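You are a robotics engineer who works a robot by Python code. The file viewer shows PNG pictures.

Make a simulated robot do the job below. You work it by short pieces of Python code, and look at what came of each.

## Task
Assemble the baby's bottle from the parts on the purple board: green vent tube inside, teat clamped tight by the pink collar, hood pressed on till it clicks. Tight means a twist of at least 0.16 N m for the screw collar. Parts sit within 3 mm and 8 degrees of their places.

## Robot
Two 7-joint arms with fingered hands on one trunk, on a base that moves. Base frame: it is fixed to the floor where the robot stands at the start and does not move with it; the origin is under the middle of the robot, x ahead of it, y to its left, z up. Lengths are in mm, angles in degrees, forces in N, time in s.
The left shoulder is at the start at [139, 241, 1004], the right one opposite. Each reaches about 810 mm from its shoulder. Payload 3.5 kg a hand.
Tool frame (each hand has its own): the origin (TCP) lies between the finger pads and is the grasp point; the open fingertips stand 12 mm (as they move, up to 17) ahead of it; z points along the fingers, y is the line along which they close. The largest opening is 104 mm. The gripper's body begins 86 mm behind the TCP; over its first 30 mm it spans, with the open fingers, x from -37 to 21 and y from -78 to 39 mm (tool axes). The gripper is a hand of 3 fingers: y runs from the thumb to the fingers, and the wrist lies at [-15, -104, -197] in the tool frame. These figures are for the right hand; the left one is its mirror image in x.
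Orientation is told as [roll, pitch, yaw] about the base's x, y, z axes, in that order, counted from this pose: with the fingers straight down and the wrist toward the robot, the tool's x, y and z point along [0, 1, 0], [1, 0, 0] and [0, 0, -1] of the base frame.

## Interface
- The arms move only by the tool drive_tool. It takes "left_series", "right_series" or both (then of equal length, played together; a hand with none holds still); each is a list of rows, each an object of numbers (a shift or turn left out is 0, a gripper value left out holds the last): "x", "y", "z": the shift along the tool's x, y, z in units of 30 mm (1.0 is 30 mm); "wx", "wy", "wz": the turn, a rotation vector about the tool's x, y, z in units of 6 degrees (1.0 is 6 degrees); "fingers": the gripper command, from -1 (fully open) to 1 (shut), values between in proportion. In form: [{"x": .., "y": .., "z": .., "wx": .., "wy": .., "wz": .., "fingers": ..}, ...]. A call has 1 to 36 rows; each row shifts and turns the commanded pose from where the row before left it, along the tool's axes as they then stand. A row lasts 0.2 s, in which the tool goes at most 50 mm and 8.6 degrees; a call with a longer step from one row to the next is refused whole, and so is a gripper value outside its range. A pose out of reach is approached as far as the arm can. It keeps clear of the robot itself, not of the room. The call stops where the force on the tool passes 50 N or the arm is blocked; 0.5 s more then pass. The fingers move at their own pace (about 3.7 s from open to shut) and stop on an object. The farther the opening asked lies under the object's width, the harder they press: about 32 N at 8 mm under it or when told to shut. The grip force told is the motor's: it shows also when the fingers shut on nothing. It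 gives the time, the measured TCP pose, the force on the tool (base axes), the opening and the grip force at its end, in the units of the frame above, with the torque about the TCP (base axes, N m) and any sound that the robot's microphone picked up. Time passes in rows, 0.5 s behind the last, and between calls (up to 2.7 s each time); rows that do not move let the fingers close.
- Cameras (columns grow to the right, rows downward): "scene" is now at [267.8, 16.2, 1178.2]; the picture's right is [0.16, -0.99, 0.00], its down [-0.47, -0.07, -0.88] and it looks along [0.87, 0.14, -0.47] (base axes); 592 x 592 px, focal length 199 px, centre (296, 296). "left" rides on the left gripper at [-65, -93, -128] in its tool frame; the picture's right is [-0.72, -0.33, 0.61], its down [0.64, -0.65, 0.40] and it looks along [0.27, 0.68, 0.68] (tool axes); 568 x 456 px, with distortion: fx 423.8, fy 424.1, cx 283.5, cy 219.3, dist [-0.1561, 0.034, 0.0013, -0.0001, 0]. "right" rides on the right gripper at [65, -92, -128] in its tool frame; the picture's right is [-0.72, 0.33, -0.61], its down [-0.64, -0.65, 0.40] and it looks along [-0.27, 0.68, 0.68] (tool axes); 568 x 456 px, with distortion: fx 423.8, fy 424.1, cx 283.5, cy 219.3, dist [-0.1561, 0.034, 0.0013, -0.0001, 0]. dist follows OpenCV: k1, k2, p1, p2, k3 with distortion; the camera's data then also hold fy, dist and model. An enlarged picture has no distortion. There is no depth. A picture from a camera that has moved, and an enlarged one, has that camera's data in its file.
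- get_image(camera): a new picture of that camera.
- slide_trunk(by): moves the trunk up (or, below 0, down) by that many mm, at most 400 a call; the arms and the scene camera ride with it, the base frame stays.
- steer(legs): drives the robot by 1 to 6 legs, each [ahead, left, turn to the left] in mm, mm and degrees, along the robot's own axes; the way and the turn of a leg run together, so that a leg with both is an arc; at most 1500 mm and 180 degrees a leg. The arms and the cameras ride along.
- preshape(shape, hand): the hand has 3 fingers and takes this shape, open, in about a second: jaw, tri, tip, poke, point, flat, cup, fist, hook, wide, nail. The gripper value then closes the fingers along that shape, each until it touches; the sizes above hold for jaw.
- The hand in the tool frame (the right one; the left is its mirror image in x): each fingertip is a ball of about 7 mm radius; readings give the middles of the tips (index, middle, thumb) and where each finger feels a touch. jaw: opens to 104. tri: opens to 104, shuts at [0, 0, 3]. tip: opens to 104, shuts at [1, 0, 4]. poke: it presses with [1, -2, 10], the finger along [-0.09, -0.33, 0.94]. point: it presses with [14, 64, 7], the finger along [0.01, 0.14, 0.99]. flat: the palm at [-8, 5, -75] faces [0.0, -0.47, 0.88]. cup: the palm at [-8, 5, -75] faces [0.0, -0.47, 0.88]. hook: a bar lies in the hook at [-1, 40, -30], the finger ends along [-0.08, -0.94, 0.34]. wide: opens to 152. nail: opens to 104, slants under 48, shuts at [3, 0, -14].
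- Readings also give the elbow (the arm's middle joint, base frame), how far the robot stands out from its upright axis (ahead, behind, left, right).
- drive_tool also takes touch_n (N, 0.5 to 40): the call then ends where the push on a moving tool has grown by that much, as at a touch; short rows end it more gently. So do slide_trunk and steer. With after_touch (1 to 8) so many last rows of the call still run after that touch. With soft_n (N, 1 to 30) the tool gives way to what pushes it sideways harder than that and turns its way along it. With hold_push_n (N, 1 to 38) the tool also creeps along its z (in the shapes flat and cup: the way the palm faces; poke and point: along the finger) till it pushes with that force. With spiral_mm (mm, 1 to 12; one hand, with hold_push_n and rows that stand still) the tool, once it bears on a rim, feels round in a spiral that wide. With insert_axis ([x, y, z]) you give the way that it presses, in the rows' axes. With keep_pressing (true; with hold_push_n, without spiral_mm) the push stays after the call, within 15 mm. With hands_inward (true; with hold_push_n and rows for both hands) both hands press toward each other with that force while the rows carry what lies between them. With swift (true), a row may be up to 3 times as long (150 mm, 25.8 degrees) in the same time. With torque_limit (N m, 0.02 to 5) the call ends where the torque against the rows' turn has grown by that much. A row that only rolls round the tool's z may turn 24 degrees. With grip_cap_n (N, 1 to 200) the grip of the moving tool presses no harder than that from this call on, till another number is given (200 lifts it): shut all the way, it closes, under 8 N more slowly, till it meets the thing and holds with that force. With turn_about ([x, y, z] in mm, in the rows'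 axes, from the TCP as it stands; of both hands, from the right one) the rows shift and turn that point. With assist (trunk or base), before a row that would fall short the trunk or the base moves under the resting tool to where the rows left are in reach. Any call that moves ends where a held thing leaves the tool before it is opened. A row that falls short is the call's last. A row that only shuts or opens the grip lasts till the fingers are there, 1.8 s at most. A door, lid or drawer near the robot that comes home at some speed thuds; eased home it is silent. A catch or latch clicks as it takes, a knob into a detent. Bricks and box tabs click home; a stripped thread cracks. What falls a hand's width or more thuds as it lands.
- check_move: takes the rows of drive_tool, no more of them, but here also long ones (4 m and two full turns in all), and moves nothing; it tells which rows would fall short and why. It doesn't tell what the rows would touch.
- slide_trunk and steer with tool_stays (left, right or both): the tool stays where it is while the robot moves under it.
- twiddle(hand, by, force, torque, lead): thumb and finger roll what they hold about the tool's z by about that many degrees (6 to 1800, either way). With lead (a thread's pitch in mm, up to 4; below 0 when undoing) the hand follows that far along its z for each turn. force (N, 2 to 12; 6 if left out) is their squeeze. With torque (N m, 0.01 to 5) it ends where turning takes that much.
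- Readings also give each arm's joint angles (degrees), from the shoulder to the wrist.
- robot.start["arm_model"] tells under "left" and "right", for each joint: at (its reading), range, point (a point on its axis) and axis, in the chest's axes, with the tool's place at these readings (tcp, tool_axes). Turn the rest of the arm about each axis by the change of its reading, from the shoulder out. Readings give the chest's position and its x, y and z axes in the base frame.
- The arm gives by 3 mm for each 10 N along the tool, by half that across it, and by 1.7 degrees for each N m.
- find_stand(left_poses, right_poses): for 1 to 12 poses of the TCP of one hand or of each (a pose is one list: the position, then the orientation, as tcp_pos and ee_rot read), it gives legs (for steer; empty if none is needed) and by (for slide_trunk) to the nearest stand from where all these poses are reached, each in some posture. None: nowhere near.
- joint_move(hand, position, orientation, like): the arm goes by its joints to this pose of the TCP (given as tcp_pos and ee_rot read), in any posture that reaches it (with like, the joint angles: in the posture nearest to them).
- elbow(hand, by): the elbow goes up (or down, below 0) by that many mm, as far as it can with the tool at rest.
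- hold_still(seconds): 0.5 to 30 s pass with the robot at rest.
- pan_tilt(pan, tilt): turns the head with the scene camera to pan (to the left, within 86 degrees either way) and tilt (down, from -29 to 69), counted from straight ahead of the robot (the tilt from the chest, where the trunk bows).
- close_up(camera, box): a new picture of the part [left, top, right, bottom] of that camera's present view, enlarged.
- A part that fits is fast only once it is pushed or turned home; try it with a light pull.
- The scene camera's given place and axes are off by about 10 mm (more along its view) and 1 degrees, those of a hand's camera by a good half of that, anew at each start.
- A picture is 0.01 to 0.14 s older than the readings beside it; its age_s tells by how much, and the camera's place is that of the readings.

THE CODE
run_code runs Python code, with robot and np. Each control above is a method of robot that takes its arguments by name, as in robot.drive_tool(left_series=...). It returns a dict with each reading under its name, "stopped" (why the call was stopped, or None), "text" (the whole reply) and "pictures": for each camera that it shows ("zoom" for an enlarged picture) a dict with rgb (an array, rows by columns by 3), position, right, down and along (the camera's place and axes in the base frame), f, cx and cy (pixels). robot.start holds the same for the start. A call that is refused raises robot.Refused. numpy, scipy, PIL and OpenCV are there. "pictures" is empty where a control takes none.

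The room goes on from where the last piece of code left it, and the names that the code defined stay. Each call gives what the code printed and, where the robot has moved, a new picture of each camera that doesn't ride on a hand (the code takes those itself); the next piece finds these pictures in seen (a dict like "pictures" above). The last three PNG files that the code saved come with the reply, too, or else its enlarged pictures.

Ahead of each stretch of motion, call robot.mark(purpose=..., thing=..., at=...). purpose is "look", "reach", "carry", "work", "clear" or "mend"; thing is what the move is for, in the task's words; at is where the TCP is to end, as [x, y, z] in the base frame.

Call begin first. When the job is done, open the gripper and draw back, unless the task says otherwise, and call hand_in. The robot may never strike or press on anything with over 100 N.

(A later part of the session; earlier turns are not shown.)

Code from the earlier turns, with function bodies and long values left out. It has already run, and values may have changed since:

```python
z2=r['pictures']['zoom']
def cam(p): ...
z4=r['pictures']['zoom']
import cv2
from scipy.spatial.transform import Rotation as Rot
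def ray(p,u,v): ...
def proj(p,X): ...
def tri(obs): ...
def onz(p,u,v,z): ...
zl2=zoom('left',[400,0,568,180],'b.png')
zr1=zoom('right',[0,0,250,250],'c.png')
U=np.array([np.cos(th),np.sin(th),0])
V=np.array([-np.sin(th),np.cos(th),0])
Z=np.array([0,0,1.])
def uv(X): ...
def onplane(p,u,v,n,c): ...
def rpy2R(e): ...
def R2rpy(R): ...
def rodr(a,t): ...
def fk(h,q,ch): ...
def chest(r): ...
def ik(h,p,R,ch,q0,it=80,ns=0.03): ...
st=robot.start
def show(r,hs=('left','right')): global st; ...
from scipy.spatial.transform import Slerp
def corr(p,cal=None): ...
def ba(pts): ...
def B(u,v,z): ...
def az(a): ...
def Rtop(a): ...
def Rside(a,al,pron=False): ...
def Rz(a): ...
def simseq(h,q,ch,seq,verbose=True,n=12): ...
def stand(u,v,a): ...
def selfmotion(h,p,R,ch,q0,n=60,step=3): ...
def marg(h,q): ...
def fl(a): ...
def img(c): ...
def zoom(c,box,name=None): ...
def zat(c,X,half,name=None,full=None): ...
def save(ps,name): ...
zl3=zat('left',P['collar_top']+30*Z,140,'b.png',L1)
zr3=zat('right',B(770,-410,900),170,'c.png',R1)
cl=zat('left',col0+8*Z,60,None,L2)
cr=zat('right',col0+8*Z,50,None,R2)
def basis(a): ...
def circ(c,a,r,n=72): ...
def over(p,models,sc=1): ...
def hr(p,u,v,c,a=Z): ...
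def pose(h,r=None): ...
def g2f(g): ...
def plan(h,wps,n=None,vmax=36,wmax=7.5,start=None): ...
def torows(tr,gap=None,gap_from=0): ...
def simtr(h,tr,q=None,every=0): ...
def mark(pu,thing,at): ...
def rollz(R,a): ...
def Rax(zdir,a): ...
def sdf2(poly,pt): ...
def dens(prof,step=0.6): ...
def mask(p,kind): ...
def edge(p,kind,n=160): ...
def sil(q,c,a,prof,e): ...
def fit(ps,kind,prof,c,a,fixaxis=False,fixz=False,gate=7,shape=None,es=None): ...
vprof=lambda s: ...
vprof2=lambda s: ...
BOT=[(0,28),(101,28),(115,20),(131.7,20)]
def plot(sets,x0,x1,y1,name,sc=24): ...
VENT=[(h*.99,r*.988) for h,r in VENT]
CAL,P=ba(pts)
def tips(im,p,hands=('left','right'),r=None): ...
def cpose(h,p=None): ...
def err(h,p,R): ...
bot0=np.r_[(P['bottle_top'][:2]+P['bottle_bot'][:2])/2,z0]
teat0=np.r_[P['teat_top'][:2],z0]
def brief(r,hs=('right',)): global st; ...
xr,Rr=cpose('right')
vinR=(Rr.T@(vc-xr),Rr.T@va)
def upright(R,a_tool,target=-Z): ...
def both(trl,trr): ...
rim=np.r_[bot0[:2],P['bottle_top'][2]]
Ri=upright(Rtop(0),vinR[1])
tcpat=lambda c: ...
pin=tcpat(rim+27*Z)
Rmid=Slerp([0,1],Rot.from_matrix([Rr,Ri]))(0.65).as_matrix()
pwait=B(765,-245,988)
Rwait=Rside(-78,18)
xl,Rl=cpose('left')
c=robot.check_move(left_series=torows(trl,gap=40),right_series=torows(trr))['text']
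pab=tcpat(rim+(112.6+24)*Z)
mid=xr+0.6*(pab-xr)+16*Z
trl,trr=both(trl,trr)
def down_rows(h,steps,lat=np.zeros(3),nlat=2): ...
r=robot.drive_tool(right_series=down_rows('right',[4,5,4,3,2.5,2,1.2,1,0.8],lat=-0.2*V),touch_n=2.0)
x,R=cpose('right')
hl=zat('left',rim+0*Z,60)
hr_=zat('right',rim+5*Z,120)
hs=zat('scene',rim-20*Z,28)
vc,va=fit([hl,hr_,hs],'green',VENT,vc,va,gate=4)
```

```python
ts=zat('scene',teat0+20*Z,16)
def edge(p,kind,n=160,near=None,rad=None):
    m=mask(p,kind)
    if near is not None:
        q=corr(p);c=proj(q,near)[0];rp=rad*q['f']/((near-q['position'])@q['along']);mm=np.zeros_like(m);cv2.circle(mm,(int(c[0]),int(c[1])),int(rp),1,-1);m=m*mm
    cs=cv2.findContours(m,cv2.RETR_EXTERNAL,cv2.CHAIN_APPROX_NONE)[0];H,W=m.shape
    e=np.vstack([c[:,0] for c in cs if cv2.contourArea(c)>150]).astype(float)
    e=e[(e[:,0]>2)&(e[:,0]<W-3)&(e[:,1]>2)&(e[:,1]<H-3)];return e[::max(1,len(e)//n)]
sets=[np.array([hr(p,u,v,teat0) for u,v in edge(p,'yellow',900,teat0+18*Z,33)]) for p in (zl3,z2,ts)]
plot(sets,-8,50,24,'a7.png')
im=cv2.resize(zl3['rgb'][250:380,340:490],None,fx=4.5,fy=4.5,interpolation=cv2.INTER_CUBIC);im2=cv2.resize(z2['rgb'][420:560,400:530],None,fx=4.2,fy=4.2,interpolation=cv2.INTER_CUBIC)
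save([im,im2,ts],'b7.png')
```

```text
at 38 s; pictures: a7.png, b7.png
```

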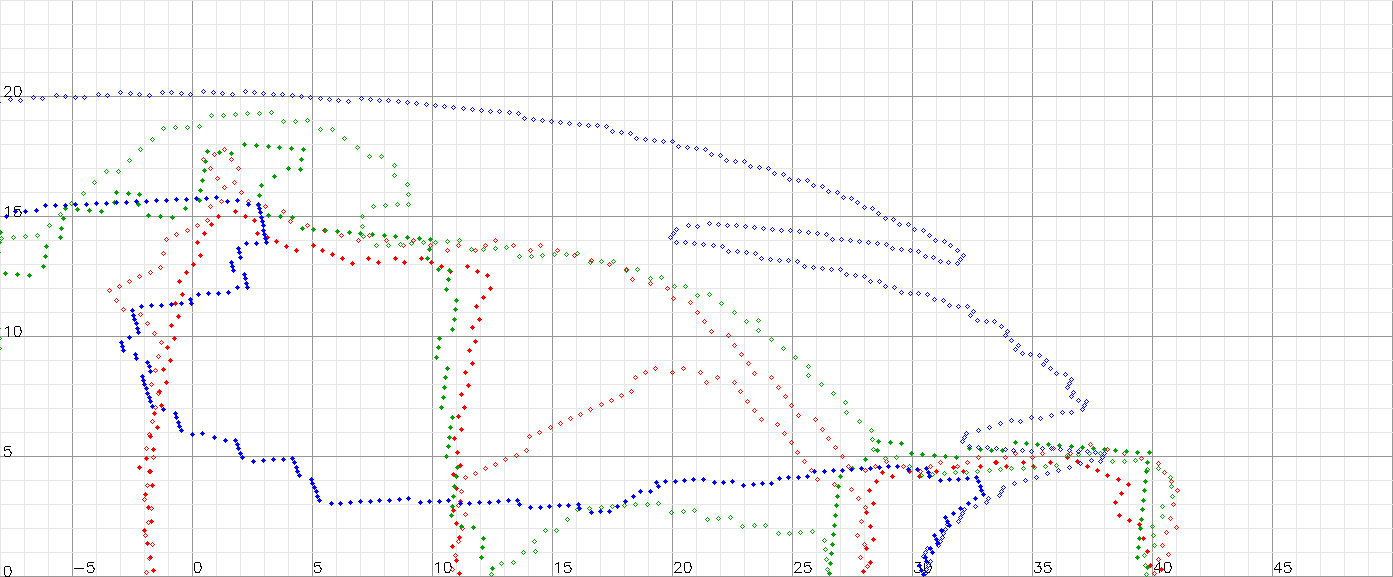

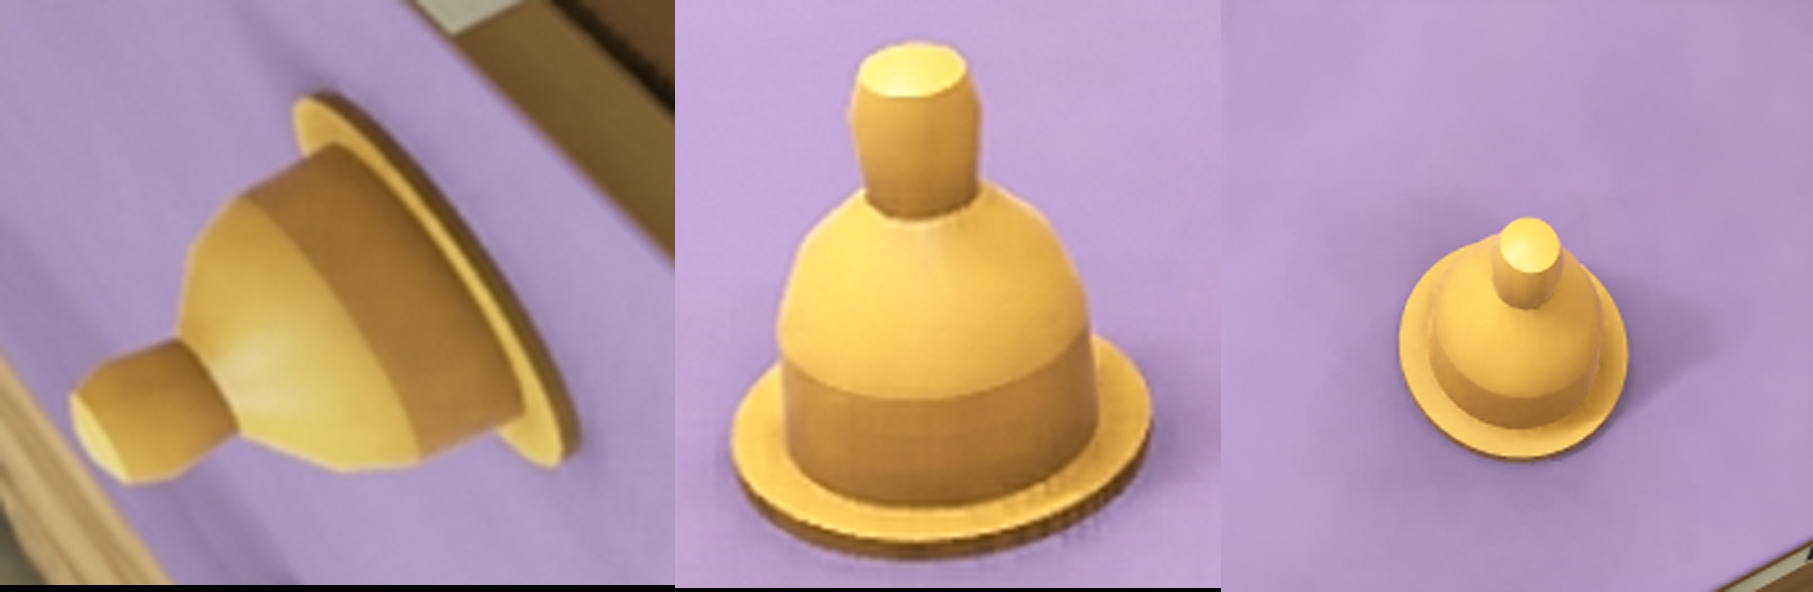

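```python
def mask(p,kind):
    r,g,b=[p['rgb'][...,i].astype(float) for i in range(3)];s=r+g+b+15
    m={'green':((g-r)/s>0.085)&(g>b),'yellow':((r-b)/s>0.10)&(g>b),'pink':((r-g)/s>0.075)&(r>b+3)&(b>g-3)}[kind]
    m=cv2.morphologyEx(m.astype(np.uint8),cv2.MORPH_OPEN,np.ones((3,3)));return cv2.morphologyEx(m,cv2.MORPH_CLOSE,np.ones((3,3)))
for px in [(322,91),(302,98),(572,456),(555,466),(328,143),(520,420),(243,195),(420,462),(192,250),(340,470),(178,337),(240,430),(100,365),(175,474),(72,392),(128,484)]:
    print(px,hr(zl3,340+(px[0]+.5)/4.5-.5,250+(px[1]+.5)/4.5-.5,teat0))
tprof=lambda s:[(0,s[0]),(2,s[0]),(2.01,s[1]),(s[2],s[1]-.3),(s[3],s[4]),(s[5],4.7),(s[6]-4,5.7),(s[6],4.6)]
ims=[zl3,z2,ts,zr3,zl2,zr1]
tc,ta,sp=fit(ims,'yellow',None,teat0,Z,fixaxis=True,gate=3,shape=(tprof,[19.5,14.5,12,20,11.5,29,41]),es=[edge(p,'yellow',120,teat0+18*Z,33) for p in ims])
TEAT=tprof(sp)
for p in ims: fit([p],'yellow',TEAT,tc,Z,fixaxis=True,fixz=True,gate=3,es=[edge(p,'yellow',120,teat0+18*Z,33)])
save([over(p,[(tc,Z,TEAT)]) for p in ims[:3]],'a8.png')
```

```text
(322, 91) [ -0.8  -20.59]
(302, 98) [  1.57 -20.85]
(572, 456) [-0.31 20.46]
(555, 466) [ 1.83 20.59]
(328, 143) [  1.97 -15.73]
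(520, 420) [ 2.01 15.55]
(243, 195) [ 13.4  -14.84]
(420, 462) [13.68 14.99]
(192, 250) [ 21.73 -12.23]
(340, 470) [21.48 12.46]
(178, 337) [28.44 -5.3 ]
(240, 430) [28.28  5.13]
(100, 365) [37.61 -6.2 ]
(175, 474) [37.05  6.13]
(72, 392) [41.93 -5.06]
(128, 484) [42.08  5.04]
fit [ 635.31 -352.43  861.54] [-0.01  0.01 57.3 ] n [(61, 136), (153, 164), (110, 131), (148, 153), (223, 226), (167, 188)] rms [0.55, 0.32, 0.43, 0.3, 0.25, 0.43] [20.56 15.12 15.63 21.67 12.3  28.84 42.61]
fit [ 632.28 -350.67  861.54] [-0.   0.  57.3] n [(88, 136)] rms [0.3] []
fit [ 635.4  -352.11  861.54] [-0.   0.  57.3] n [(160, 164)] rms [0.28] []
fit [ 634.63 -352.21  861.54] [ 0.  -0.  57.3] n [(131, 131)] rms [0.16] []
fit [ 635.22 -352.17  861.54] [ 0.   0.  57.3] n [(151, 153)] rms [0.25] []
fit [ 635.29 -352.53  861.54] [-0.  -0.  57.3] n [(224, 226)] rms [0.23] []
fit [ 635.77 -352.68  861.54] [-0.  -0.  57.3] n [(188, 188)] rms [0.26] []
at 38 s; pictures: a8.png
```

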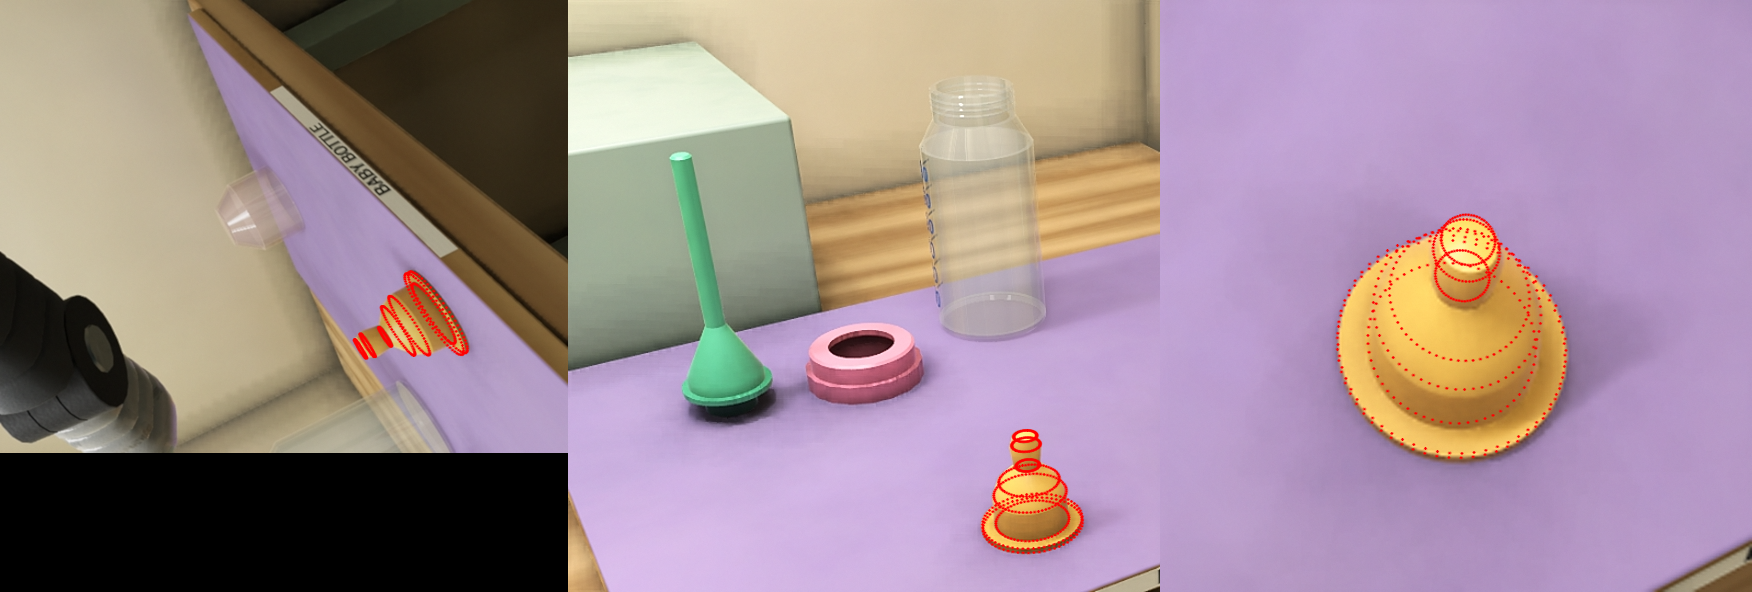

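```python
TEAT=[(0,20.5),(2.2,20.5),(2.21,15.4),(13.6,14.9),(21.6,12.3),(28.4,5.2),(37.3,6.1),(42,5.0)]
teat0=B(635,-352.3,861.3)
xr,Rr=cpose('right')
for ya in(-30,-15,0,10):
    Rt=Rtop(ya);pt=teat0-Rt@[-2.5,1.8,14.8]
    tr=plan('right',[(xr+24*Z,Rr),(xr+30*Z+0.3*(pt-xr)*[1,1,0],Rtop(ya*.3)),(pt+50*Z,Rt),(pt,Rt)],vmax=28,start=(xr,Rr));print(ya);simtr('right',tr)
S3=img('scene')
for px in [(403,337),(318,254)]: print(uv(onz(corr(S3),*px,848)))
print(st['stands out'],st['right_elbow'],(np.array(st['right_elbow'])[:2]-[329.4,117.2])@[np.sin(np.radians(16.3)),-np.cos(np.radians(16.3))])
```

```text
-30
sim right: rows 14 err 0.0 minv -542 minz 1032 marg 9 q [ 35.  21. -72. 116.  -1. -96.  76.] elb [ 353. -517. 1032.]
-15
sim right: rows 14 err 0.0 minv -551 minz 1038 marg 18 q [ 34.  26. -70. 118.   4. -85.  62.] elb [ 336. -537. 1038.]
0
sim right: rows 14 err 0.0 minv -562 minz 1044 marg 17 q [ 33.  30. -67. 119.  12. -75.  47.] elb [ 323. -552. 1044.]
10
sim right: rows 14 err 0.0 minv -570 minz 1050 marg 18 q [ 34.  32. -65. 118.  19. -69.  36.] elb [ 317. -561. 1050.]
[ 578.01 -647.71  848.  ]
[1080.   -628.49  848.  ]
[636.0, 240.0, 472.0, 359.0] [699.9, -72.1, 1132.7] 285.6781574260548
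at 38 s; pictures: none, as the robot has not moved
```

```python
ya=-12;Rt=Rtop(ya);pt=teat0-Rt@[-2.5,1.8,14.8]
tr=plan('right',[(xr+24*Z,Rr),(xr+30*Z+0.3*(pt-xr)*[1,1,0],Rtop(ya*.3)),(pt+50*Z,Rt),(pt+5*Z,Rt)],vmax=26,start=(xr,Rr))
rows=[{'fingers':g2f(30)}]+torows(tr,gap=50)
c=robot.check_move(right_series=rows)['text'];print(c)
if c.startswith('every row'):
    mark('reach','teat',pt)
    r=robot.drive_tool(right_series=rows);brief(r);err('right',pt+5*Z,Rt)
    hl=zat('left',rim-20*Z,70);hs=zat('scene',rim-55*Z,24);tr_=zat('right',teat0+15*Z,110);ts=zat('scene',teat0+20*Z,25)
    vc,va=fit([hl,hs],'green',VENT,rim+2*Z+1.3*U,-Z,gate=3,fixaxis=True)
    tc,_=fit([tr_],'yellow',TEAT,teat0,Z,fixaxis=True,gate=4,es=[edge(tr_,'yellow',200,teat0+18*Z,33)])
    tc2,_=fit([tr_],'yellow',TEAT,teat0,Z,fixaxis=True,fixz=True,gate=4,es=[edge(tr_,'yellow',200,teat0+18*Z,33)])
    x,R=cpose('right');print(R.T@(tc-x),R.T@(tc2-x),R.T@(teat0-x),R.T@(teat0-pose('right')[0]))
    save([hl,hs],'a9.png');save([tips(over(tr_,[(tc,Z,TEAT)]),tr_),ts],'b9.png')
```

```text
every row is in reach
right fingertips at the last pose, as now bent (base frame): [[711.0, 190.0, 878.0], [722.0, 176.0, 877.0], [687.0, 170.0, 878.0]]
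t 41.9 stopped: None
  right uvz [ 634.55 -351.49  881.8 ] rot [0.1, -0.3, 30.9] F [-0.7, -1.1, 0.4] T [-0.02, 0.05, -0.01] gap 48.4 grip 0.0 tips [[6.7, 32.7, 4.1], [-11.4, 32.3, 3.1], [-0.1, -32.9, 3.7]] q [34.8, 27.1, -69.7, 119.0, 6.4, -83.0, 60.2] elb [ 337. -541. 1041.]
   right joints allow a turn about the tool's z of [50.0, -240.0]
right pose error [ 0.82 -1.64  0.26] [ 0.13 -0.04  0.01] reading [ 1.95 -0.93  0.7 ]
fit [ 829.48 -423.47  993.4 ] [  0.    -0.02 -57.3 ] n [(111, 183), (98, 168)] rms [0.46, 0.36] []
fit [ 633.69 -351.15  864.83] [ 0.01  0.01 57.3 ] n [(161, 217)] rms [0.21] []
fit [ 635.62 -352.82  861.32] [ 0.01 -0.   57.3 ] n [(143, 217)] rms [0.49] []
[ 0.16  0.39 16.53] [-1.09  2.63 20.04] [-0.7   1.91 20.06] [-0.73  0.57 20.5 ]
at 42 s; pictures: scene, a9.png, b9.png
```

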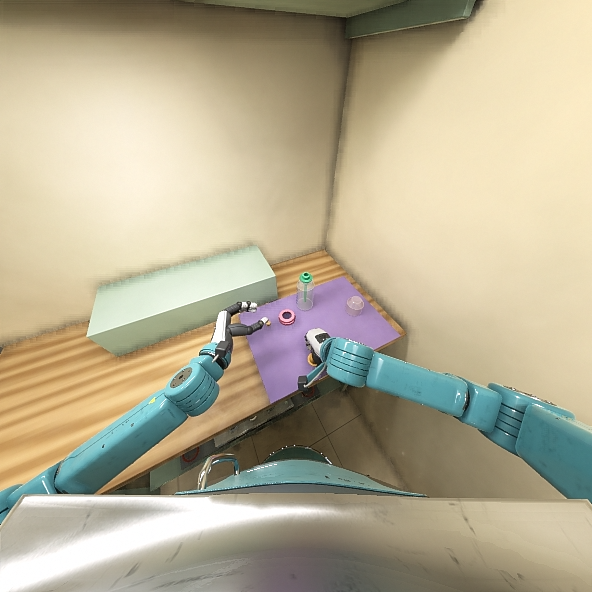

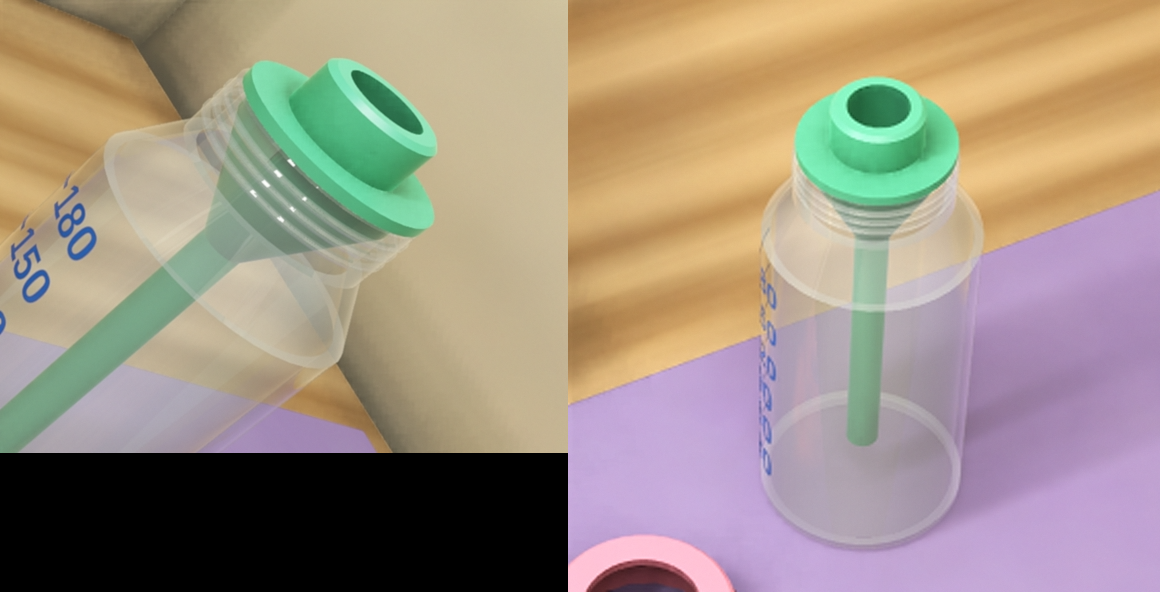

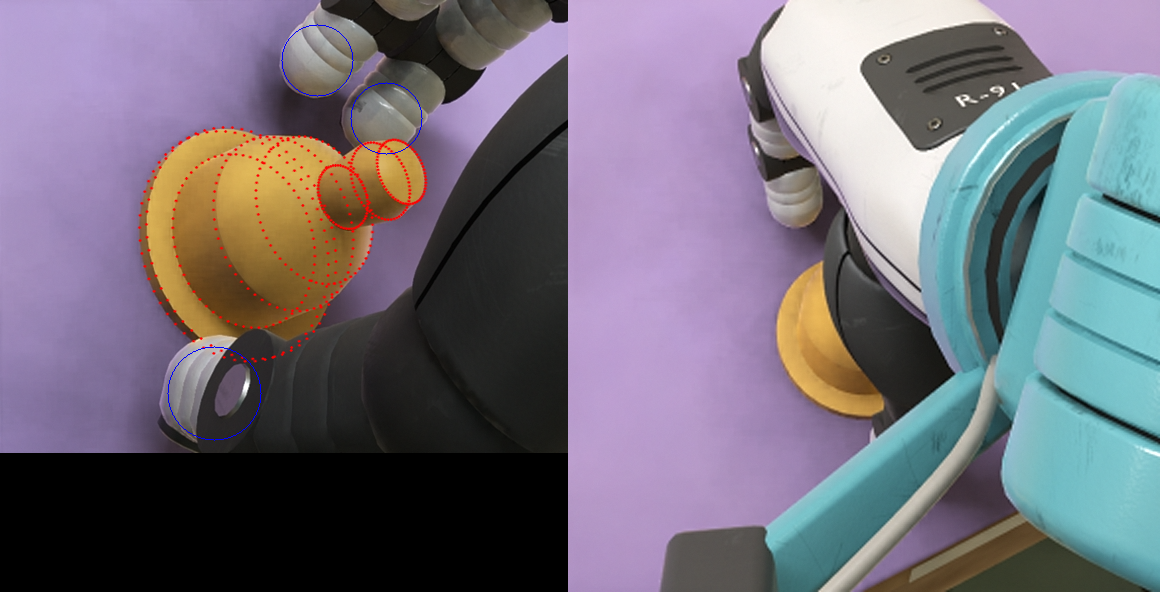

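```python
vseat=vc.copy()
mark('reach','teat',pt)
r=robot.drive_tool(right_series=[{'x':1.3/30,'z':4.2/30,'fingers':g2f(40)},{'fingers':1.0},{}],grip_cap_n=10);brief(r)
tr_=zat('right',teat0+15*Z,110);ts=zat('scene',teat0+20*Z,25)
tc,ta=fit([tr_],'yellow',TEAT,tc,Z,gate=4,es=[edge(tr_,'yellow',200,teat0+18*Z,33)])
x,R=cpose('right');print(R.T@(tc-x),R.T@ta*57.3,uv(x))
save([tips(over(tr_,[(tc,ta,TEAT)]),tr_),ts],'b10.png')
```

```text
t 44.3 stopped: None
  right uvz [ 635.23 -350.48  877.5 ] rot [0.1, -0.3, 30.9] F [0.0, -0.7, -1.0] T [-0.04, -0.01, -0.01] gap 22.5 grip 8.4 tips [[5.8, 17.3, 3.2], [-11.1, 16.9, 4.5], [0.4, -21.2, 3.5]] q [34.5, 26.9, -69.9, 118.3, 5.9, -82.4, 60.2] elb [ 333. -542. 1041.]
   left_mean force [0.28, 0.04, 0.09]
   right_mean force [-0.06, -0.03, 0.02]
   right_touch [[3.4, 12.4, 4.1], [-7.9, 12.3, 4.6], [-0.5, -14.9, 2.9]]
   right joints allow a turn about the tool's z of [60.0, -240.0]
fit [ 633.54 -351.5   865.65] [ 0.04  0.26 57.3 ] n [(116, 209)] rms [0.23] []
[-0.99 -0.77 11.91] [  0.34   0.14 -57.3 ] [ 634.46 -350.7   877.56]
at 44 s; pictures: scene, b10.png
```

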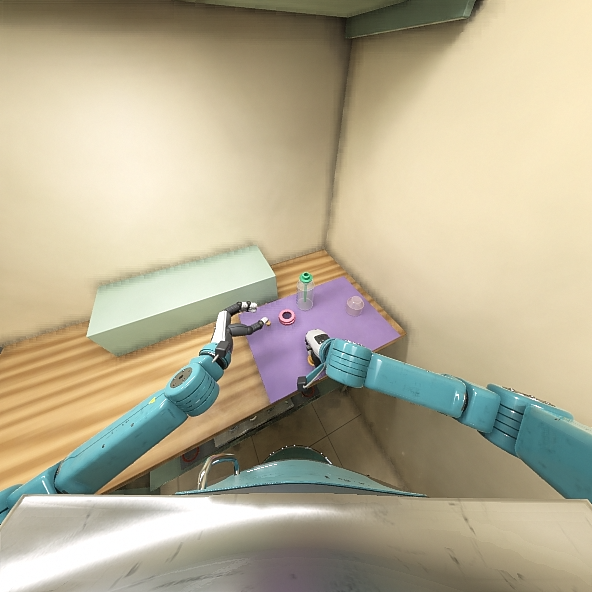

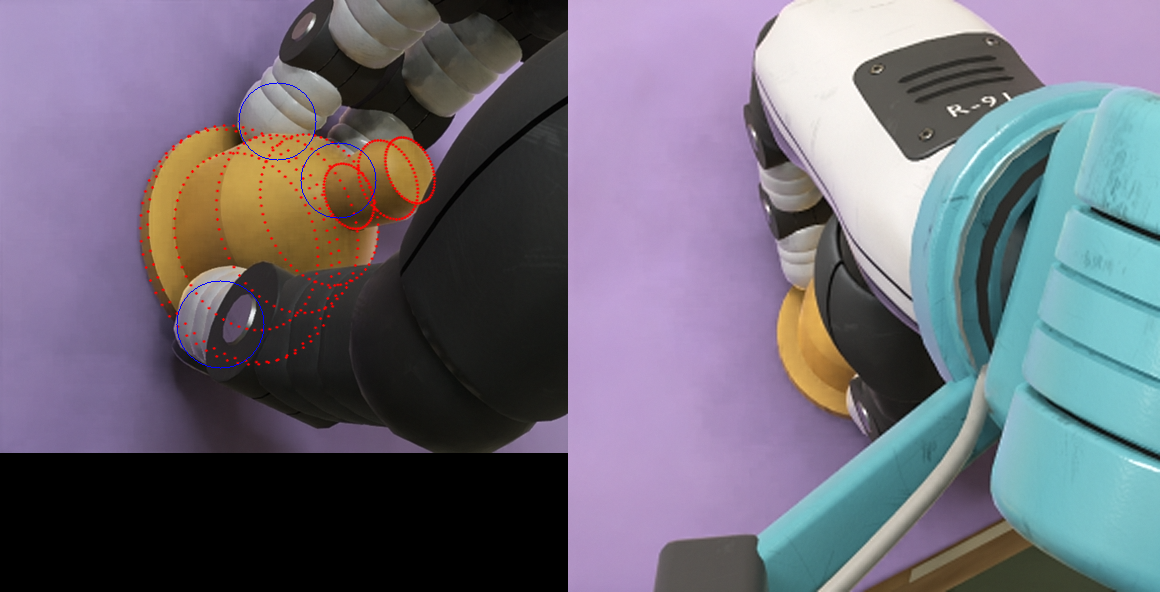

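```python
xr,Rr=cpose('right');tin=np.array([-2.2,-0.3,16.0])
Rp=Rtop(-8);pp=vseat+(11.9+7)*Z-Rp@tin
tr=plan('right',[(xr+35*Z,Rr),(xr+(pp-xr)*[.55,.55,1]+10*Z,Rp),(pp+8*Z,Rp),(pp,Rp)],vmax=26,start=(xr,Rr));simtr('right',tr)
print(np.round([uv(p+R@tin) for p,R in tr]))
c=robot.check_move(right_series=torows(tr))['text'];print(c)
if c.startswith('every row'):
    mark('carry','teat',vseat-Rp@tin)
    r=robot.drive_tool(right_series=torows(tr));brief(r);err('right',pp,Rp)
    x,R=cpose('right');tc=x+R@tin
    hl=zat('left',vseat+18*Z,65);hr_=zat('right',vseat+15*Z,110);hs=zat('scene',vseat+5*Z,20)
    save([over(p,[(tc,Z,TEAT[:3]),(vseat,-Z,VENT[:5])]) for p in (hl,hr_,hs)],'a11.png')
```

```text
sim right: rows 14 err 0.0 minv -553 minz 1043 marg 18 q [ 64.  11. -54.  81.  33. -80.  34.] elb [ 477. -525. 1145.]
[[ 634. -353.  862.]
 [ 634. -353.  872.]
 [ 634. -353.  891.]
 [ 636. -354.  914.]
 [ 645. -357.  938.]
 [ 659. -362.  963.]
 [ 678. -369.  985.]
 [ 698. -376. 1004.]
 [ 720. -384. 1017.]
 [ 740. -391. 1022.]
 [ 765. -400. 1022.]
 [ 796. -411. 1022.]
 [ 821. -420. 1021.]
 [ 829. -423. 1020.]
 [ 829. -423. 1012.]]
every row is in reach
right fingertips at the last pose, as now bent (base frame): [[904.0, 275.0, 1023.0], [914.0, 261.0, 1023.0], [876.0, 248.0, 1024.0]]
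t 47.5 stopped: None
  right uvz [ 831.43 -419.4  1028.6 ] rot [-0.2, 0.1, 34.7] F [0.1, 1.1, -1.0] T [-0.02, 0.02, -0.03] gap 22.6 grip 10.2 tips [[5.8, 17.3, 3.2], [-11.1, 16.9, 4.5], [0.4, -21.2, 3.5]] q [64.5, 9.9, -54.4, 80.4, 32.7, -79.8, 33.7] elb [ 480. -520. 1144.]
   right_touch [[4.1, 13.5, 3.6], [-8.2, 12.8, 3.6], [-0.1, -14.6, 2.9]]
   right joints allow a turn about the tool's z of [80.0, -70.0]
right pose error [-0.08  1.9   0.17] [-0.34 -0.04 -0.2 ] reading [-0.33  2.33  0.3 ]
at 47 s; pictures: scene, a11.png
```

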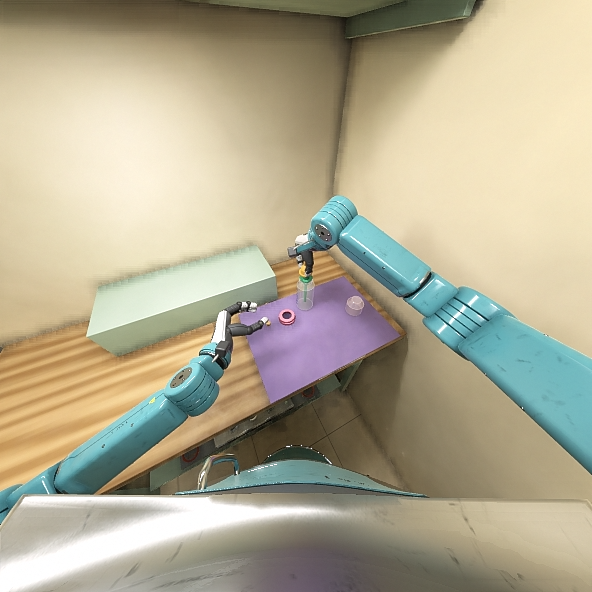

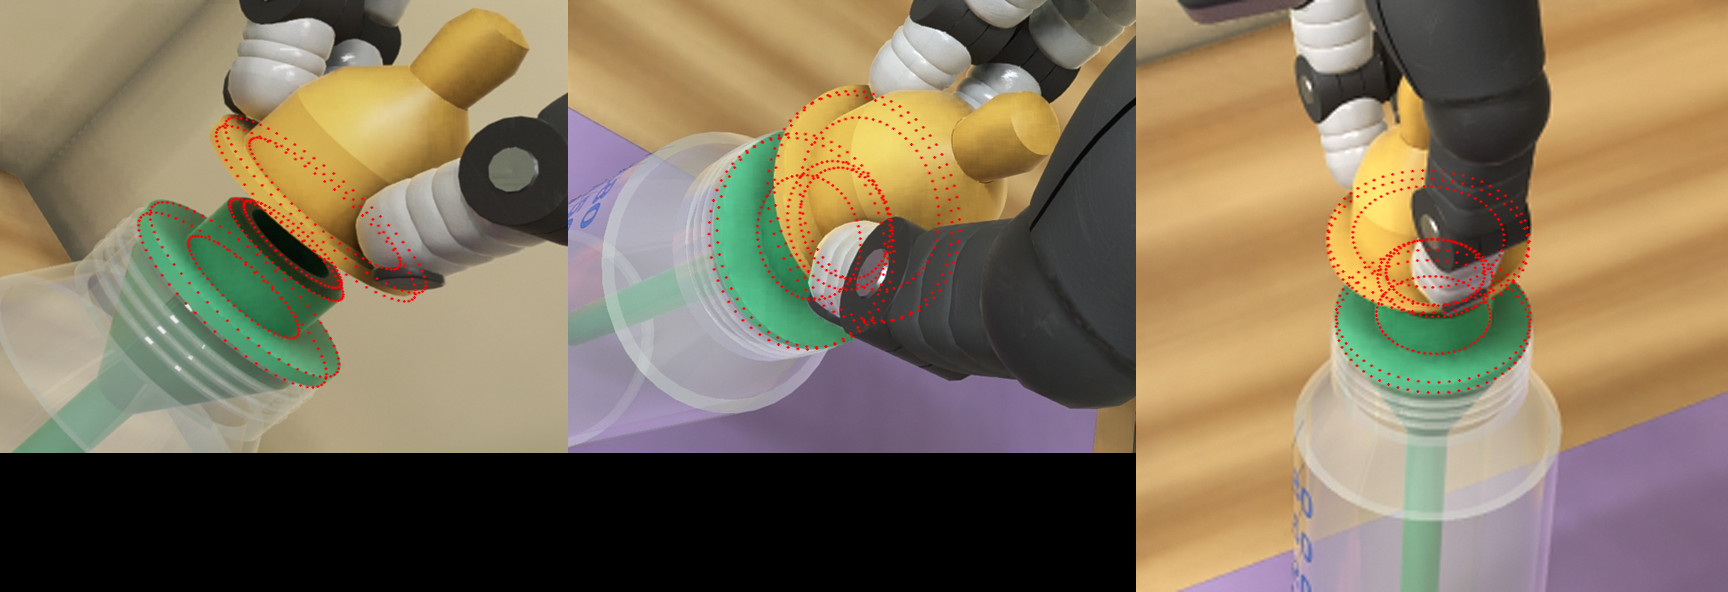

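```python
from scipy.ndimage import map_coordinates,gaussian_filter
def outline(q,c,a,prof,n=140):
    H,W=q['rgb'].shape[:2];m=np.zeros((H*2,W*2),np.uint8);rings=[proj(q,circ(c+h*a,a,r,64)) for h,r in prof]
    for r0,r1 in zip(rings[:-1],rings[1:]):
        hull=cv2.convexHull(((np.vstack([r0,r1])*2+.5)*8).astype(np.int32));cv2.fillConvexPoly(m,hull,1,shift=3)
    cs=max(cv2.findContours(m,cv2.RETR_EXTERNAL,cv2.CHAIN_APPROX_NONE)[0],key=len)[:,0].astype(float)
    t=np.roll(cs,-5,0)-np.roll(cs,5,0);t/=np.linalg.norm(t,axis=1)[:,None]+1e-9;nr=np.c_[-t[:,1],t[:,0]];cs=(cs-.5)/2
    k=(cs[:,0]>8)&(cs[:,0]<W-9)&(cs[:,1]>8)&(cs[:,1]<H-9);s=max(1,k.sum()//n);return cs[k][::s],nr[k][::s]
def gedge(p,c,a,prof,rng,kind=None,thr=2.0):
    q=corr(p);o,nr=outline(q,c,a,prof);rp=rng*q['f']/np.linalg.norm(c-q['position']);s=np.arange(-rp,rp,.25)
    im=gaussian_filter(p['rgb'].astype(float),(.8,.8,0));pp=o[:,None]+nr[:,None]*s[None,:,None]
    v=np.stack([map_coordinates(im[...,i],[pp[...,1],pp[...,0]],order=1,mode='nearest') for i in range(3)],-1)
    g=np.linalg.norm(np.gradient(gaussian_filter(v,(0,2,0)),axis=1),axis=2)*4;i=g.argmax(1);k=(g.max(1)>thr)&(i>1)&(i<len(s)-2);e=pp[np.arange(len(o)),i]
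    if kind:
        m=mask(p,kind);ins=np.round(e-3*nr).astype(int);k&=m[np.clip(ins[:,1],0,m.shape[0]-1),np.clip(ins[:,0],0,m.shape[1]-1)]>0
    return (e-0.5*nr)[k]
import io,contextlib
def gfit(ps,kind,prof,c,a,rng=(2.5,1.0),**kw):
    for j,g in enumerate(rng):
        es=[gedge(p,c,a,prof,g,kind) for p in ps]
        with contextlib.redirect_stdout(io.StringIO()) as f: c,a=fit(ps,kind,prof,c,a,es=es,gate=g+.5,**kw)
    print(f.getvalue().strip());return c,a
for ps in([hl,hs],[hl,hr_],[hl,hr_,hs]):
    v1,_=gfit(ps,'green',VENT[:5],vseat,-Z,fixaxis=True);t1,ta=gfit(ps,'yellow',TEAT,tc+U,Z);print('  offset',uv(t1-v1))
save([over(p,[(t1,ta,TEAT),(v1,-Z,VENT[:5])]) for p in (hl,hr_,hs)],'a12.png')
```

```text
fit [ 829.07 -423.02  993.66] [  0.01  -0.01 -57.3 ] n [(107, 107), (92, 92)] rms [0.34, 0.25] []
fit [ 831.77 -422.21 1012.29] [ 0.61  1.69 57.27] n [(108, 121), (85, 85)] rms [0.42, 0.35] []
  offset [ 2.7   0.8  18.63]
fit [ 829.93 -423.95  993.33] [  0.   -0.  -57.3] n [(108, 109), (74, 74)] rms [0.34, 0.32] []
fit [ 832.8  -423.16 1012.78] [-1.    3.5  57.18] n [(113, 121), (105, 106)] rms [0.35, 0.38] []
  offset [ 2.86  0.79 19.45]
fit [ 829.65 -423.6   993.41] [  0.01  -0.01 -57.3 ] n [(105, 105), (75, 75), (91, 91)] rms [0.33, 0.43, 0.4] []
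fit [ 832.75 -423.11 1012.41] [-0.42  2.61 57.24] n [(121, 122), (98, 107), (74, 81)] rms [0.39, 0.36, 0.48] []
  offset [ 3.1   0.49 19.  ]
at 47 s; pictures: a12.png
```

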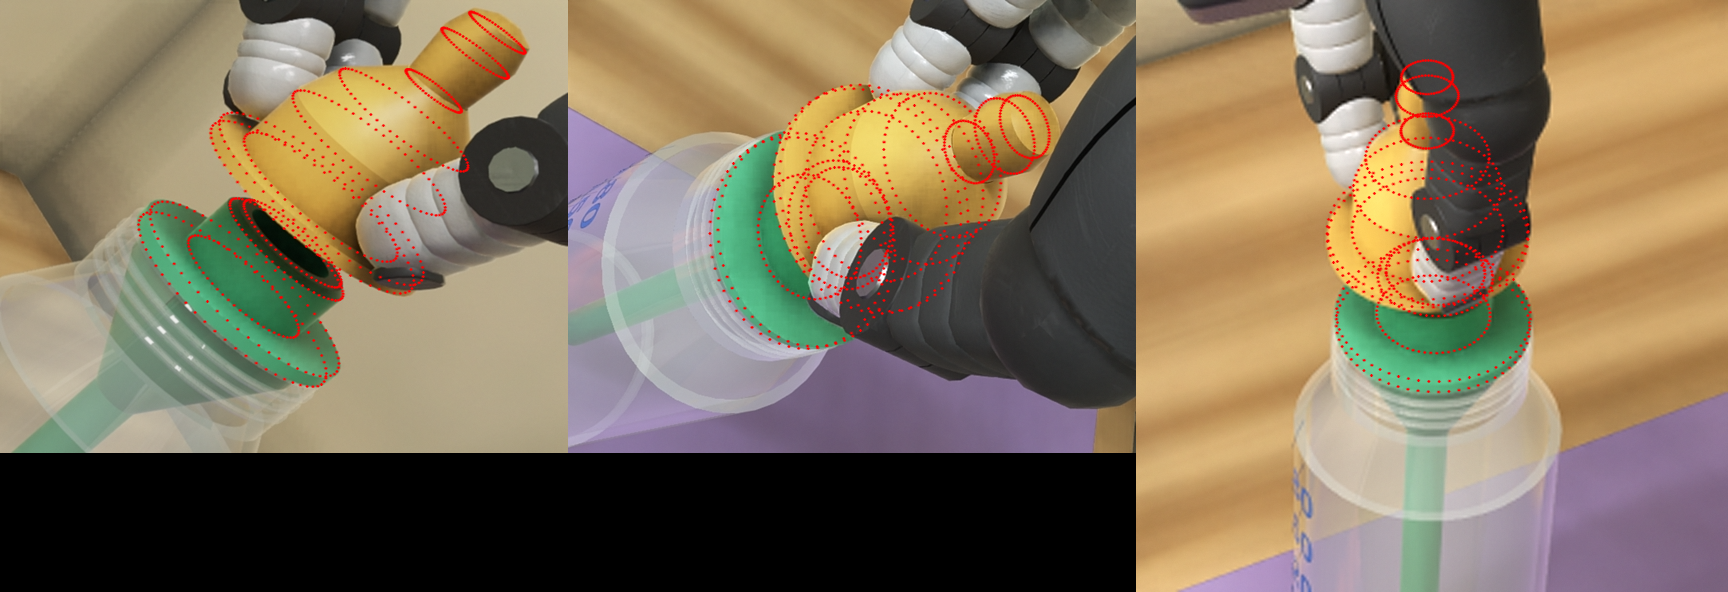

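```python
mark('carry','teat',vseat-Rp@tin)
r=robot.drive_tool(right_series=down_rows('right',[1.5,2.5,2.5,2.5,3,3,2,1.3,0.9],lat=-2.8*U-1.1*V),touch_n=2.0);brief(r)
x,R=cpose('right');print(uv(x))
hl=zat('left',vseat+10*Z,65);hr_=zat('right',vseat+10*Z,110);hs=zat('scene',vseat+0*Z,20)
TEAT=[(h*1.025,r*1.01) for h,r in TEAT]
t1,ta=gfit([hl,hr_,hs],'yellow',TEAT,vseat+.3*Z,Z);print('  offset',uv(t1-v1))
save([hl,hr_,hs],'a13.png')
```

```text
t 50.2 stopped: stopped in row 9 (right hand): the force on the tool changed by as much as was asked; the commanded pose now lies on the row's line, as far along as the tool got
  right uvz [ 829.21 -420.75 1009.2 ] rot [-0.2, 0.0, 34.7] F [-0.6, -0.6, -0.6] T [-0.01, 0.01, -0.01] gap 22.6 grip 9.9 tips [[5.8, 17.3, 3.2], [-11.1, 16.9, 4.5], [0.4, -21.2, 3.5]] q [62.4, 10.6, -55.0, 80.6, 31.5, -77.9, 34.0] elb [ 471. -522. 1134.]
   right_touch [[4.0, 13.0, 3.5], [-8.0, 12.7, 4.2], [-0.2, -14.7, 3.2]]
   right joints allow a turn about the tool's z of [80.0, -70.0]
   stopped in row 9 (right hand) the force on the tool changed by as much as was asked; the commanded pose now lies on the row's line, as far along as the tool got
[ 828.93 -420.05 1009.55]
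fit [ 828.54 -423.32  993.6 ] [-0.26  1.15 57.29] n [(113, 115), (73, 99), (77, 79)] rms [0.25, 0.53, 0.28] []
  offset [-1.1   0.28  0.19]
at 50 s; pictures: scene, a13.png
```

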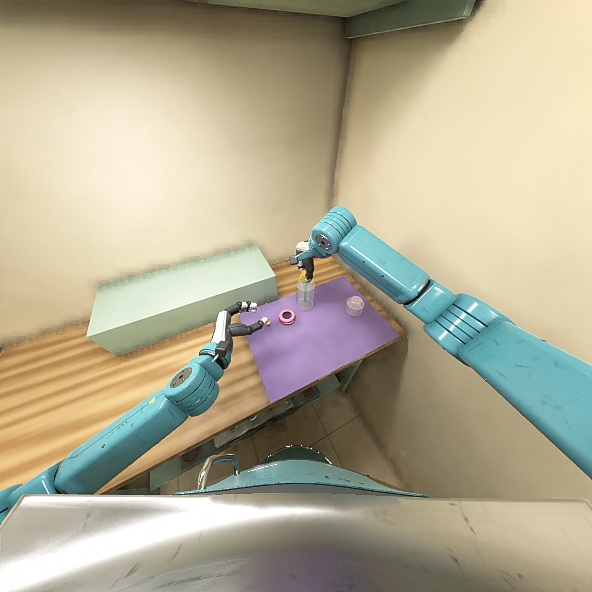

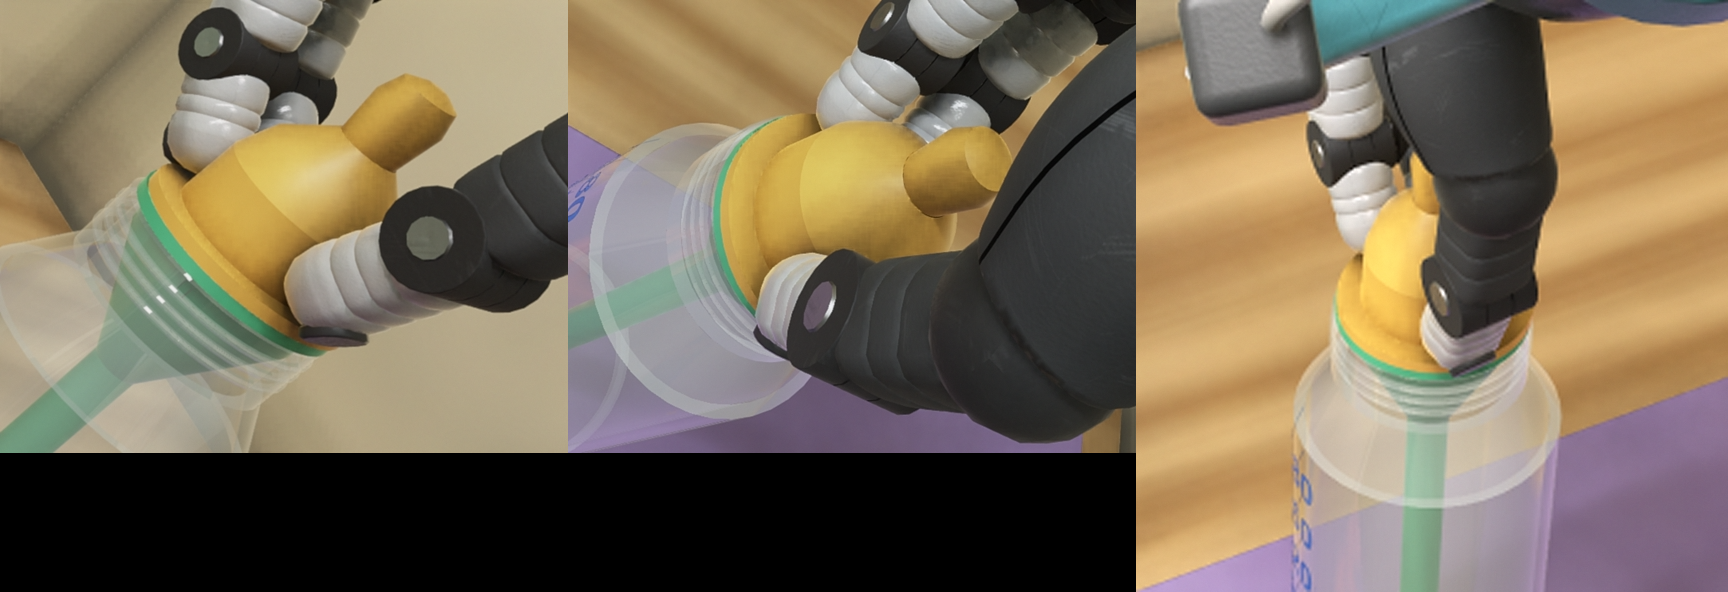

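```python
z0=861.6
col0=np.r_[P['collar_top'][:2],z0]
COL=[(0,28.2),(11.8,28.2),(11.81,25.7),(19.6,25.7),(20.6,24.7)]
cs=zat('scene',col0+8*Z,16)
cc,_=gfit([cs],'pink',COL,col0,Z,fixaxis=True,fixz=True)
cc,_,sp=fit([cs,cr,cl,zr3,z4],'pink',None,col0,Z,fixaxis=True,gate=3,shape=(lambda s:[(0,s[0]),(s[1],s[0]),(s[1]+.01,s[2]),(s[3]-1,s[2]),(s[3],s[2]-1)],[28.2,11.8,25.7,20.6]),es=[gedge(p,col0,Z,COL,2.5) for p in [cs,cr,cl,zr3,z4]])
bot0=np.r_[v1[:2],z0]-0.5*U
xr,Rr=cpose('right');Rc=Rtop(20);pc=col0-Rc@[-2.3,0,14.3]
def clear_bottle(tr,gaps,h='right'):
    out=[]
    for (p,R),g in zip(tr,gaps):
        y=g/2+7;m=1e9
        for t,rad in [([6,y,3],8),([-11,y,3],8),([0,-y,3],9),([-14,y+18,-30],9),([9,y+18,-30],9),([0,-y-16,-30],11),([-25,-60,-100],14),([-25,0,-90],12),([-15,-62,-140],42)]:
            X=p+R@t;hh=X[2]-z0;rr=np.linalg.norm((X-bot0)[:2]);m=min(m,float(sdf2([(0,28),(100,28),(114,21),(134,21),(146,15),(175,6)],np.array([hh,rr])))-rad)
        out.append(m)
    return np.round(out)
w1=xr+35*Rr[:,0]+3*Z;w2=np.r_[pc[:2],xr[2]-35]
tr=plan('right',[(w1,Rtop(2)),(w2,Rc),(pc+6*Z,Rc)],vmax=22,start=(xr,Rr));simtr('right',tr)
print(clear_bottle(tr,np.minimum(76,44+11*np.arange(len(tr)))))
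rows=[{'fingers':g2f(44)}]+torows(tr,gap=76)
print(robot.check_move(right_series=rows)['text'])
```

```text
fit [ 800.18 -340.69  861.59] [ 0.01 -0.01 57.3 ] n [(131, 136)] rms [0.42] []
fit [ 800.49 -340.81  862.03] [ 0.  -0.  57.3] n [(126, 142), (101, 143), (144, 150), (158, 167), (140, 146)] rms [0.25, 0.46, 0.2, 0.28, 0.21] [28.03  9.24 25.36 19.29]
sim right: rows 11 err 0.0 minv -522 minz 1079 marg 31 q [ 51.   9. -63.  74.  39. -56.   8.] elb [ 448. -497. 1085.]
[ 4. 10. 19. 33. 41. 52. 52. 46. 40. 32. 30. 26.]
every row is in reach
right fingertips at the last pose, as now bent (base frame): [[817.0, 315.0, 877.0], [833.0, 307.0, 877.0], [806.0, 278.0, 878.0]]
at 50 s; pictures: scene, 190_zoom.png
```

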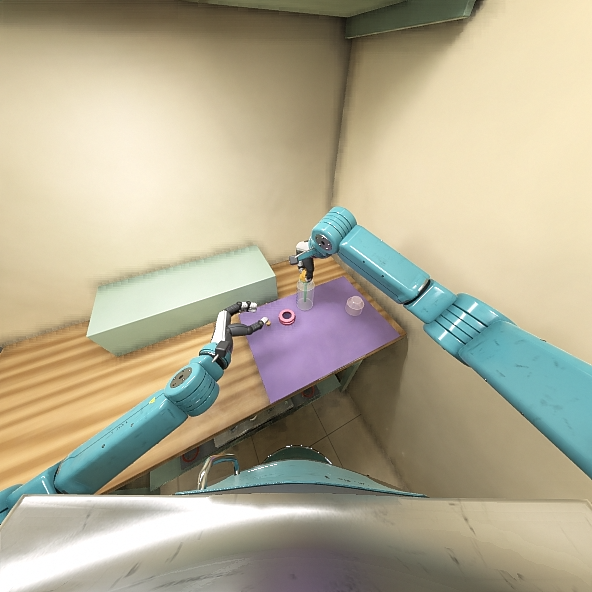

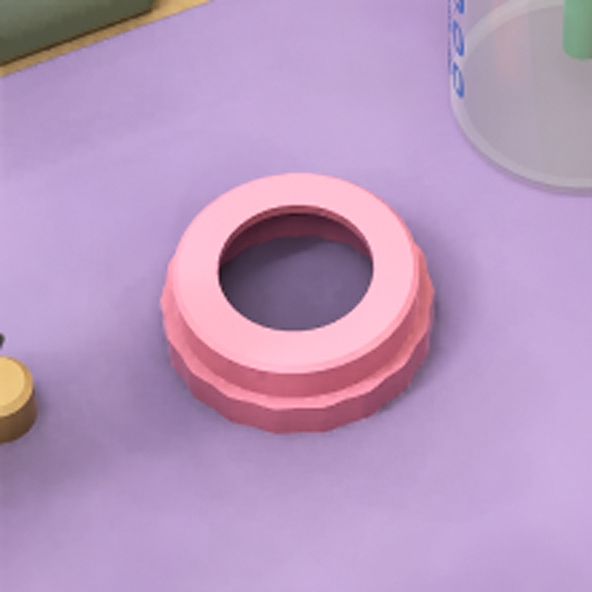

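```python
COL=[(0,28.1),(10.2,28.1),(10.21,25.4),(18.7,25.4),(19.7,24.4)]
rows=[{'fingers':g2f(48)}]+torows(tr,gap=74)
mark('reach','pink collar',pc)
r=robot.drive_tool(right_series=rows);brief(r);err('right',pc+6*Z,Rc)
hl=zat('left',vseat+0*Z,70);cr2=zat('right',col0+10*Z,150);cs=zat('scene',col0+20*Z,22)
c2,_=gfit([cr2],'pink',COL,col0,Z,fixaxis=True,fixz=True)
x,R=cpose('right');print(R.T@(c2-x),R.T@(col0-x),R.T@(col0-pose('right')[0]))
save([hl,tips(over(cr2,[(c2,Z,COL)]),cr2),cs],'a14.png')
```

```text
t 54.1 stopped: None
  right uvz [ 797.53 -340.07  881.1 ] rot [-0.1, 0.0, 63.1] F [-0.8, -0.1, -0.3] T [0.01, -0.04, -0.02] gap 74.0 grip 0.1 tips [[6.3, 43.9, 4.0], [-10.5, 43.3, 4.1], [-0.1, -44.8, 2.9]] q [50.8, 8.8, -61.6, 74.7, 38.9, -56.9, 7.5] elb [ 448. -493. 1083.]
   right joints allow a turn about the tool's z of [90.0, -60.0]
right pose error [-0.79 -2.33 -0.98] [-0.12 -0.02 -0.  ] reading [-0.6  -2.25 -0.8 ]
fit [ 801.31 -340.05  861.59] [ 0.  -0.  57.3] n [(118, 122)] rms [0.25] []
[-1.38  3.76 19.33] [-1.92  2.47 19.32] [-1.79  2.31 19.5 ]
at 54 s; pictures: scene, a14.png
```

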